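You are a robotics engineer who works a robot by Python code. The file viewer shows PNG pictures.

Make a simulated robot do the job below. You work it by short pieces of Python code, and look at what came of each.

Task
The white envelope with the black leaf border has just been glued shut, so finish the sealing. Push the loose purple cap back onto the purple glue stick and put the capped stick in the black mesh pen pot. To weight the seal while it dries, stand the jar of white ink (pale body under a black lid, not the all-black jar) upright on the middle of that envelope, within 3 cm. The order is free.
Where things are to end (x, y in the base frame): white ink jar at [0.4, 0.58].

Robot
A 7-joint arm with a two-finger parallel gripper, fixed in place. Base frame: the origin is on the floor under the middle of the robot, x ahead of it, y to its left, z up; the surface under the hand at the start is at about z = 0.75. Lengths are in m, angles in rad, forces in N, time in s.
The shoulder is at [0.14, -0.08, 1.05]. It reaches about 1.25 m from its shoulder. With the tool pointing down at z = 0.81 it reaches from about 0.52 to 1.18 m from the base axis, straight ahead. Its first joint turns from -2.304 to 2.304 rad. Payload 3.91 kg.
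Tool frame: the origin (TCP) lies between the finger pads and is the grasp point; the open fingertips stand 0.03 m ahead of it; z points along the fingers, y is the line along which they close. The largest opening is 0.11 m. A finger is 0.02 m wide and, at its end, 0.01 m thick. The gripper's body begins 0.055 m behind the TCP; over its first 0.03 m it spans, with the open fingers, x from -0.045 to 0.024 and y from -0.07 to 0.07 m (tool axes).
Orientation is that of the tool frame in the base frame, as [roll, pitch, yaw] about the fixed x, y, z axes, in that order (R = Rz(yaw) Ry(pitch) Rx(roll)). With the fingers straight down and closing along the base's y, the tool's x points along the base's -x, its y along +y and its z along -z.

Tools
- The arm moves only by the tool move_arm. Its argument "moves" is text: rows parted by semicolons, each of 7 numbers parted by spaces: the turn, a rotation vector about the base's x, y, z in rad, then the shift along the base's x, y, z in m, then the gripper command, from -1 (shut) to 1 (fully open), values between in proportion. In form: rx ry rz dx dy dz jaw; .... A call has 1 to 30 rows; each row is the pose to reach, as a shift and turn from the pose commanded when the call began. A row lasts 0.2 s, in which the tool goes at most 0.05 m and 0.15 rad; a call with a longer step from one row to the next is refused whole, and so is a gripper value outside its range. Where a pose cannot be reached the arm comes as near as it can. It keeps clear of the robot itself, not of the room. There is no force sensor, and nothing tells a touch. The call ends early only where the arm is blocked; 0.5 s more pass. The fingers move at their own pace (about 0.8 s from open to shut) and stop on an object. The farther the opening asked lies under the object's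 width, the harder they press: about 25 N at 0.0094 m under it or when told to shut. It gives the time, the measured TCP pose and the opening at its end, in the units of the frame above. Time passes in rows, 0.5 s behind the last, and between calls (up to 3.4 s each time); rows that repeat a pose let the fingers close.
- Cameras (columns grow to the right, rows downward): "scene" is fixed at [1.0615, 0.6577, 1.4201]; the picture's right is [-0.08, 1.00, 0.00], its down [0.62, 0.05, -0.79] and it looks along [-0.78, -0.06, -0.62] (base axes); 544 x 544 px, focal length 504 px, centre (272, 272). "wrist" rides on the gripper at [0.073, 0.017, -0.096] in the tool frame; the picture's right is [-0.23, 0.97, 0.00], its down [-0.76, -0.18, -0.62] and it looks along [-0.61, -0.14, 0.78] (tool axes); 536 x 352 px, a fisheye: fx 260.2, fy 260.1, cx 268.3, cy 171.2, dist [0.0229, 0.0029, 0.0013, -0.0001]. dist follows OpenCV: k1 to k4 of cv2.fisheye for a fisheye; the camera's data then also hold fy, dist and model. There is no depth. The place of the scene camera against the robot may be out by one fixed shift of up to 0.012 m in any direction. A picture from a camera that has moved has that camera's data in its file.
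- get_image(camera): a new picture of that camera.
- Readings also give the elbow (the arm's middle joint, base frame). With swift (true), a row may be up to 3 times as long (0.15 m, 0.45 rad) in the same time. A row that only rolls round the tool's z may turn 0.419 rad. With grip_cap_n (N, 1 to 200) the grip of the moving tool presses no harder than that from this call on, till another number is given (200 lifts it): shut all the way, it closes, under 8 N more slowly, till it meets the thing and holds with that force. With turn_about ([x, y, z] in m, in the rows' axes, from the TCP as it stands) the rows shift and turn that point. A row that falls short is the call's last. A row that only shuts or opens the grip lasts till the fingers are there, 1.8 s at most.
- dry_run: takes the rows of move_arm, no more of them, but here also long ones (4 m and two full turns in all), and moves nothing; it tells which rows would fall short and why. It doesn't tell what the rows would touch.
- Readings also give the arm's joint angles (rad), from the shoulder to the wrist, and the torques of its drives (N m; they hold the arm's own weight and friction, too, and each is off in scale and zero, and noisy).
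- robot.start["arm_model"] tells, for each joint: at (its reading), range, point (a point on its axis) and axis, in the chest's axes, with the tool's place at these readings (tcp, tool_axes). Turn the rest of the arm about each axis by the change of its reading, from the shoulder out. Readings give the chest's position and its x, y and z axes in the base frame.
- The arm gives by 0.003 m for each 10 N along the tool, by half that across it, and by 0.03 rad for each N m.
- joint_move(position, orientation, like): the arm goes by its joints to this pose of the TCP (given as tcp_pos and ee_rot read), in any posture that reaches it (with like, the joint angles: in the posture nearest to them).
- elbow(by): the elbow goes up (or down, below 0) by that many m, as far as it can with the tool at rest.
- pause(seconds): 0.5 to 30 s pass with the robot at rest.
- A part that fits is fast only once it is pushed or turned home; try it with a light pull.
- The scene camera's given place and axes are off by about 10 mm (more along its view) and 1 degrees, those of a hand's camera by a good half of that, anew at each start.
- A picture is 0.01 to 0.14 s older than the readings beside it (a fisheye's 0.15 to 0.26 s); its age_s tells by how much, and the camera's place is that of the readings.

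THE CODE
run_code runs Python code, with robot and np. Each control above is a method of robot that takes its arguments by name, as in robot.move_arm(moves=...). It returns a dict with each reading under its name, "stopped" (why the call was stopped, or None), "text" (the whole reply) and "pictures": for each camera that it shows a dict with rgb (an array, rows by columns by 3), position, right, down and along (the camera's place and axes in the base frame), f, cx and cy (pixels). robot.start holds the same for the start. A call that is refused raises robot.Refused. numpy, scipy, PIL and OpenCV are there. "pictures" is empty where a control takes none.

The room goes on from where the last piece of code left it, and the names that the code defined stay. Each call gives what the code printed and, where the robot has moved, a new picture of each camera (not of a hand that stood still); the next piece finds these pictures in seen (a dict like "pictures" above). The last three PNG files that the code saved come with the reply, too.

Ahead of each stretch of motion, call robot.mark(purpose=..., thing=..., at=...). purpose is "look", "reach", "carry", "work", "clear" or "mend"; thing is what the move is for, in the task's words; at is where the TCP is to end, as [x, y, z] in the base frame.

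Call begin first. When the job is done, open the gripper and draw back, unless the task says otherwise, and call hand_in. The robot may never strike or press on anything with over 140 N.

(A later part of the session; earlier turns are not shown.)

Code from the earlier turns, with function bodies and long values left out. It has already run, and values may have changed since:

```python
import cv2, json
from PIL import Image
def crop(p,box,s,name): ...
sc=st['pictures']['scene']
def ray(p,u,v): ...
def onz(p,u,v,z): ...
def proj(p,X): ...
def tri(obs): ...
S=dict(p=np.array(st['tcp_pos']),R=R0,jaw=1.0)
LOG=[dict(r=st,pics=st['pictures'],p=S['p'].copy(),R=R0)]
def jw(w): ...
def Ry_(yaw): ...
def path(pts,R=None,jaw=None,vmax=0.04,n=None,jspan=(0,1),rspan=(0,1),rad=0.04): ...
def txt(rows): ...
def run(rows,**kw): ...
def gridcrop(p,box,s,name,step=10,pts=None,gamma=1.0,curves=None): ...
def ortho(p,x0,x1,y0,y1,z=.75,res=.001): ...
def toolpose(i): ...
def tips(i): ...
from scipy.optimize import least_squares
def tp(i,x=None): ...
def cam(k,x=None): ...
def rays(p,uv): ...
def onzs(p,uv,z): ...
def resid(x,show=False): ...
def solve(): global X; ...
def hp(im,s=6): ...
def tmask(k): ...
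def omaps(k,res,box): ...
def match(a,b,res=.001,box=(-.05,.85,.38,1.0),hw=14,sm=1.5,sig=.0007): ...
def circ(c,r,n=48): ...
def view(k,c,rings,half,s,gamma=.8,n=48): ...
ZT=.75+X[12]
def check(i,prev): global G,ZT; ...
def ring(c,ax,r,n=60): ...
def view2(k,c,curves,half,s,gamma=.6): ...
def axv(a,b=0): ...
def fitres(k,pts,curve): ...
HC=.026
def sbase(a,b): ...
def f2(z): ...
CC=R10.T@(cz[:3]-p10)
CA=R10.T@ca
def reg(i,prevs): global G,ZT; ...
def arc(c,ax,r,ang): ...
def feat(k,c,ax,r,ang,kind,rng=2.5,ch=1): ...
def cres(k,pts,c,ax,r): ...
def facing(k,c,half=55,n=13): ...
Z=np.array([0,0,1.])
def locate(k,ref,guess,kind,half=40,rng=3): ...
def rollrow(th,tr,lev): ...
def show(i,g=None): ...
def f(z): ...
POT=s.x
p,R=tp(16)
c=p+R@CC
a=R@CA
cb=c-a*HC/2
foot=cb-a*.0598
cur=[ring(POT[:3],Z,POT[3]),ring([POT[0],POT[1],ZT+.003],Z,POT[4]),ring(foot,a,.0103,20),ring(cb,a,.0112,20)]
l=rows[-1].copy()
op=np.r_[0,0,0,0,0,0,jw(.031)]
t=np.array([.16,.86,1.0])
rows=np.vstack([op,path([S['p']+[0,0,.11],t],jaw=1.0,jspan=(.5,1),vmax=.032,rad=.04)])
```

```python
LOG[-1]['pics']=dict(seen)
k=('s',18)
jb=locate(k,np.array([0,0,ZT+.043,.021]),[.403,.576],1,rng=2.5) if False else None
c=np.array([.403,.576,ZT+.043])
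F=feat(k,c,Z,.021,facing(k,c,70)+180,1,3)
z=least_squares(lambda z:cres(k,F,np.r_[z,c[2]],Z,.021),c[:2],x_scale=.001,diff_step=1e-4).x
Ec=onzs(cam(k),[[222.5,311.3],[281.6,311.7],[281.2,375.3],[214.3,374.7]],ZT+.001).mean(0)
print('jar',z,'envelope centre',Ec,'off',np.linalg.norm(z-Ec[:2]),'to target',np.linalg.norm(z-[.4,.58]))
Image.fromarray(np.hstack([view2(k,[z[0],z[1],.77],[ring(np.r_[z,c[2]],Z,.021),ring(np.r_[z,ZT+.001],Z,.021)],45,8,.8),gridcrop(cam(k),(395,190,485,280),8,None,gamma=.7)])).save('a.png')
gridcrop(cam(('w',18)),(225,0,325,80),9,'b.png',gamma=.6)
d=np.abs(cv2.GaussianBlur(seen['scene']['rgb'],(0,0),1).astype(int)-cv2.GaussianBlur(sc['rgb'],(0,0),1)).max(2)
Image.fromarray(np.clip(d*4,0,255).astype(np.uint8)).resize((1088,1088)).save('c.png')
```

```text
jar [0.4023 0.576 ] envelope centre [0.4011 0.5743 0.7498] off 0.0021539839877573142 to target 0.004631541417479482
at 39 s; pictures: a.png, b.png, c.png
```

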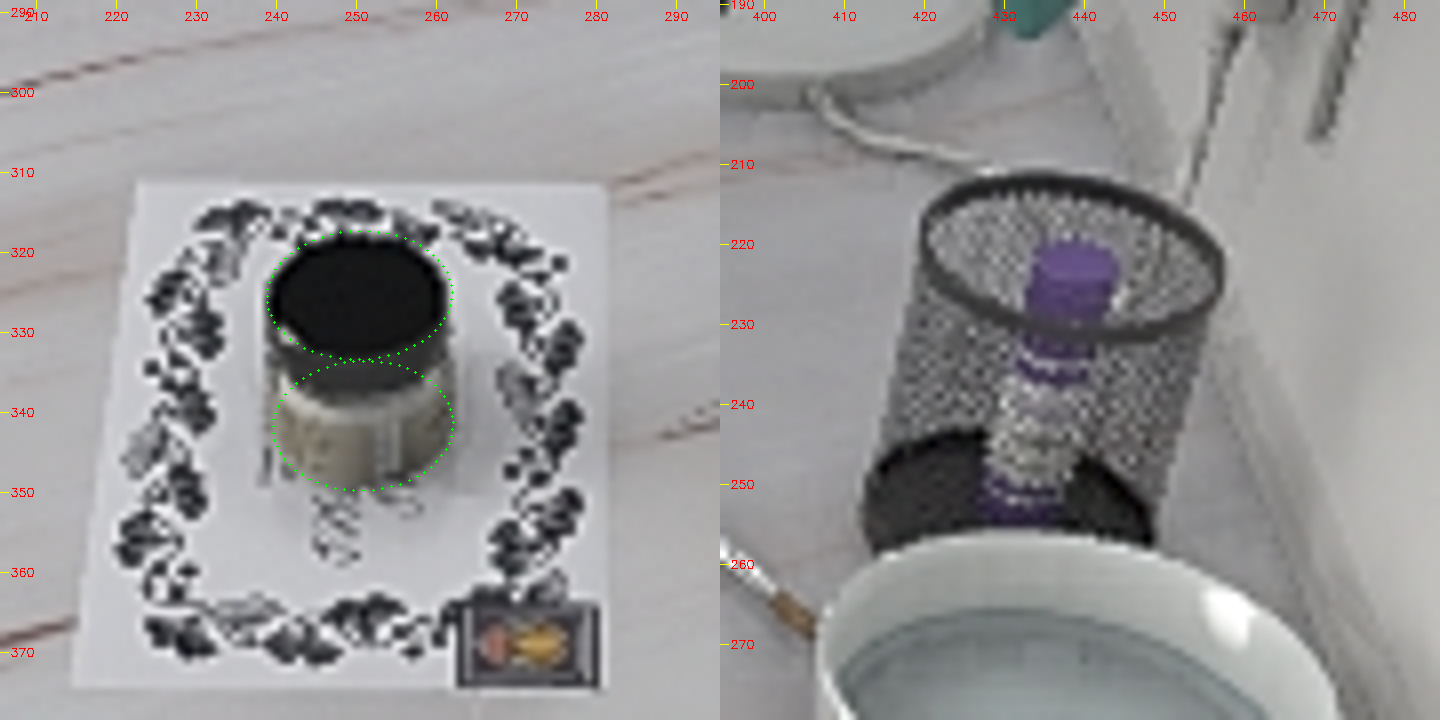

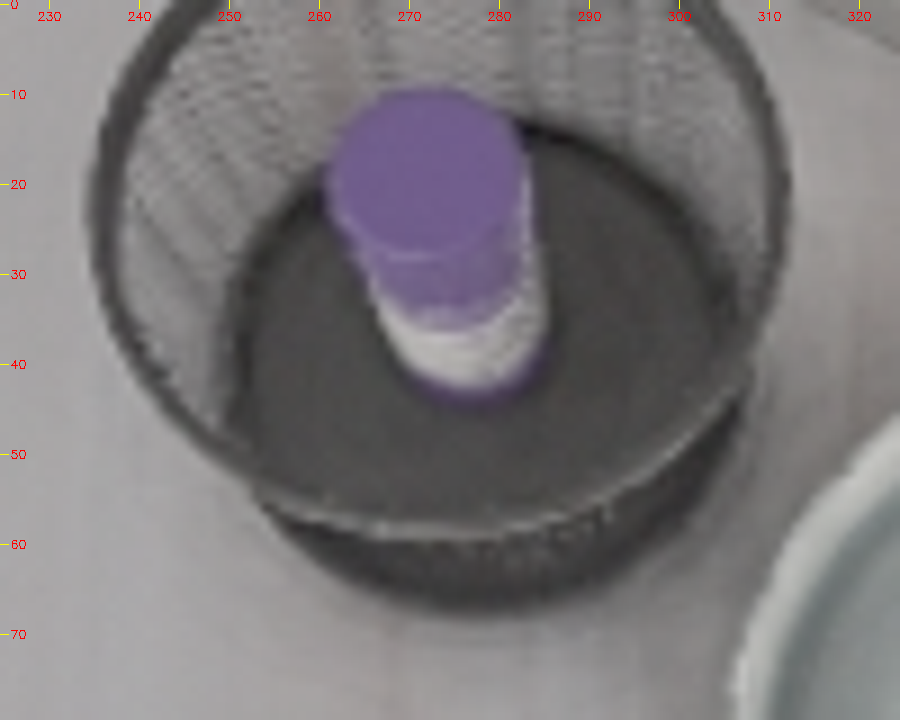

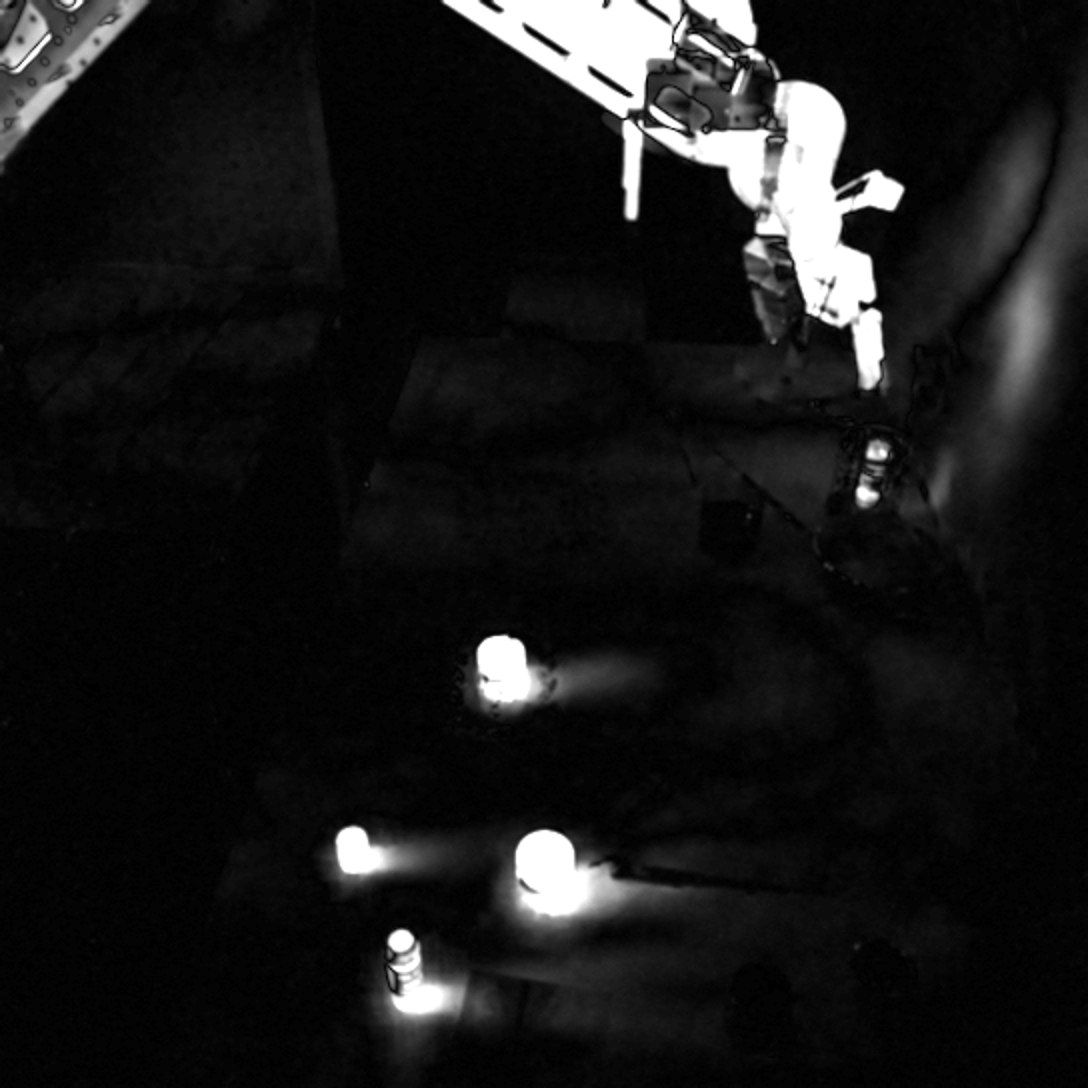

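Request:
hand_in()

```text
Handed in.
```

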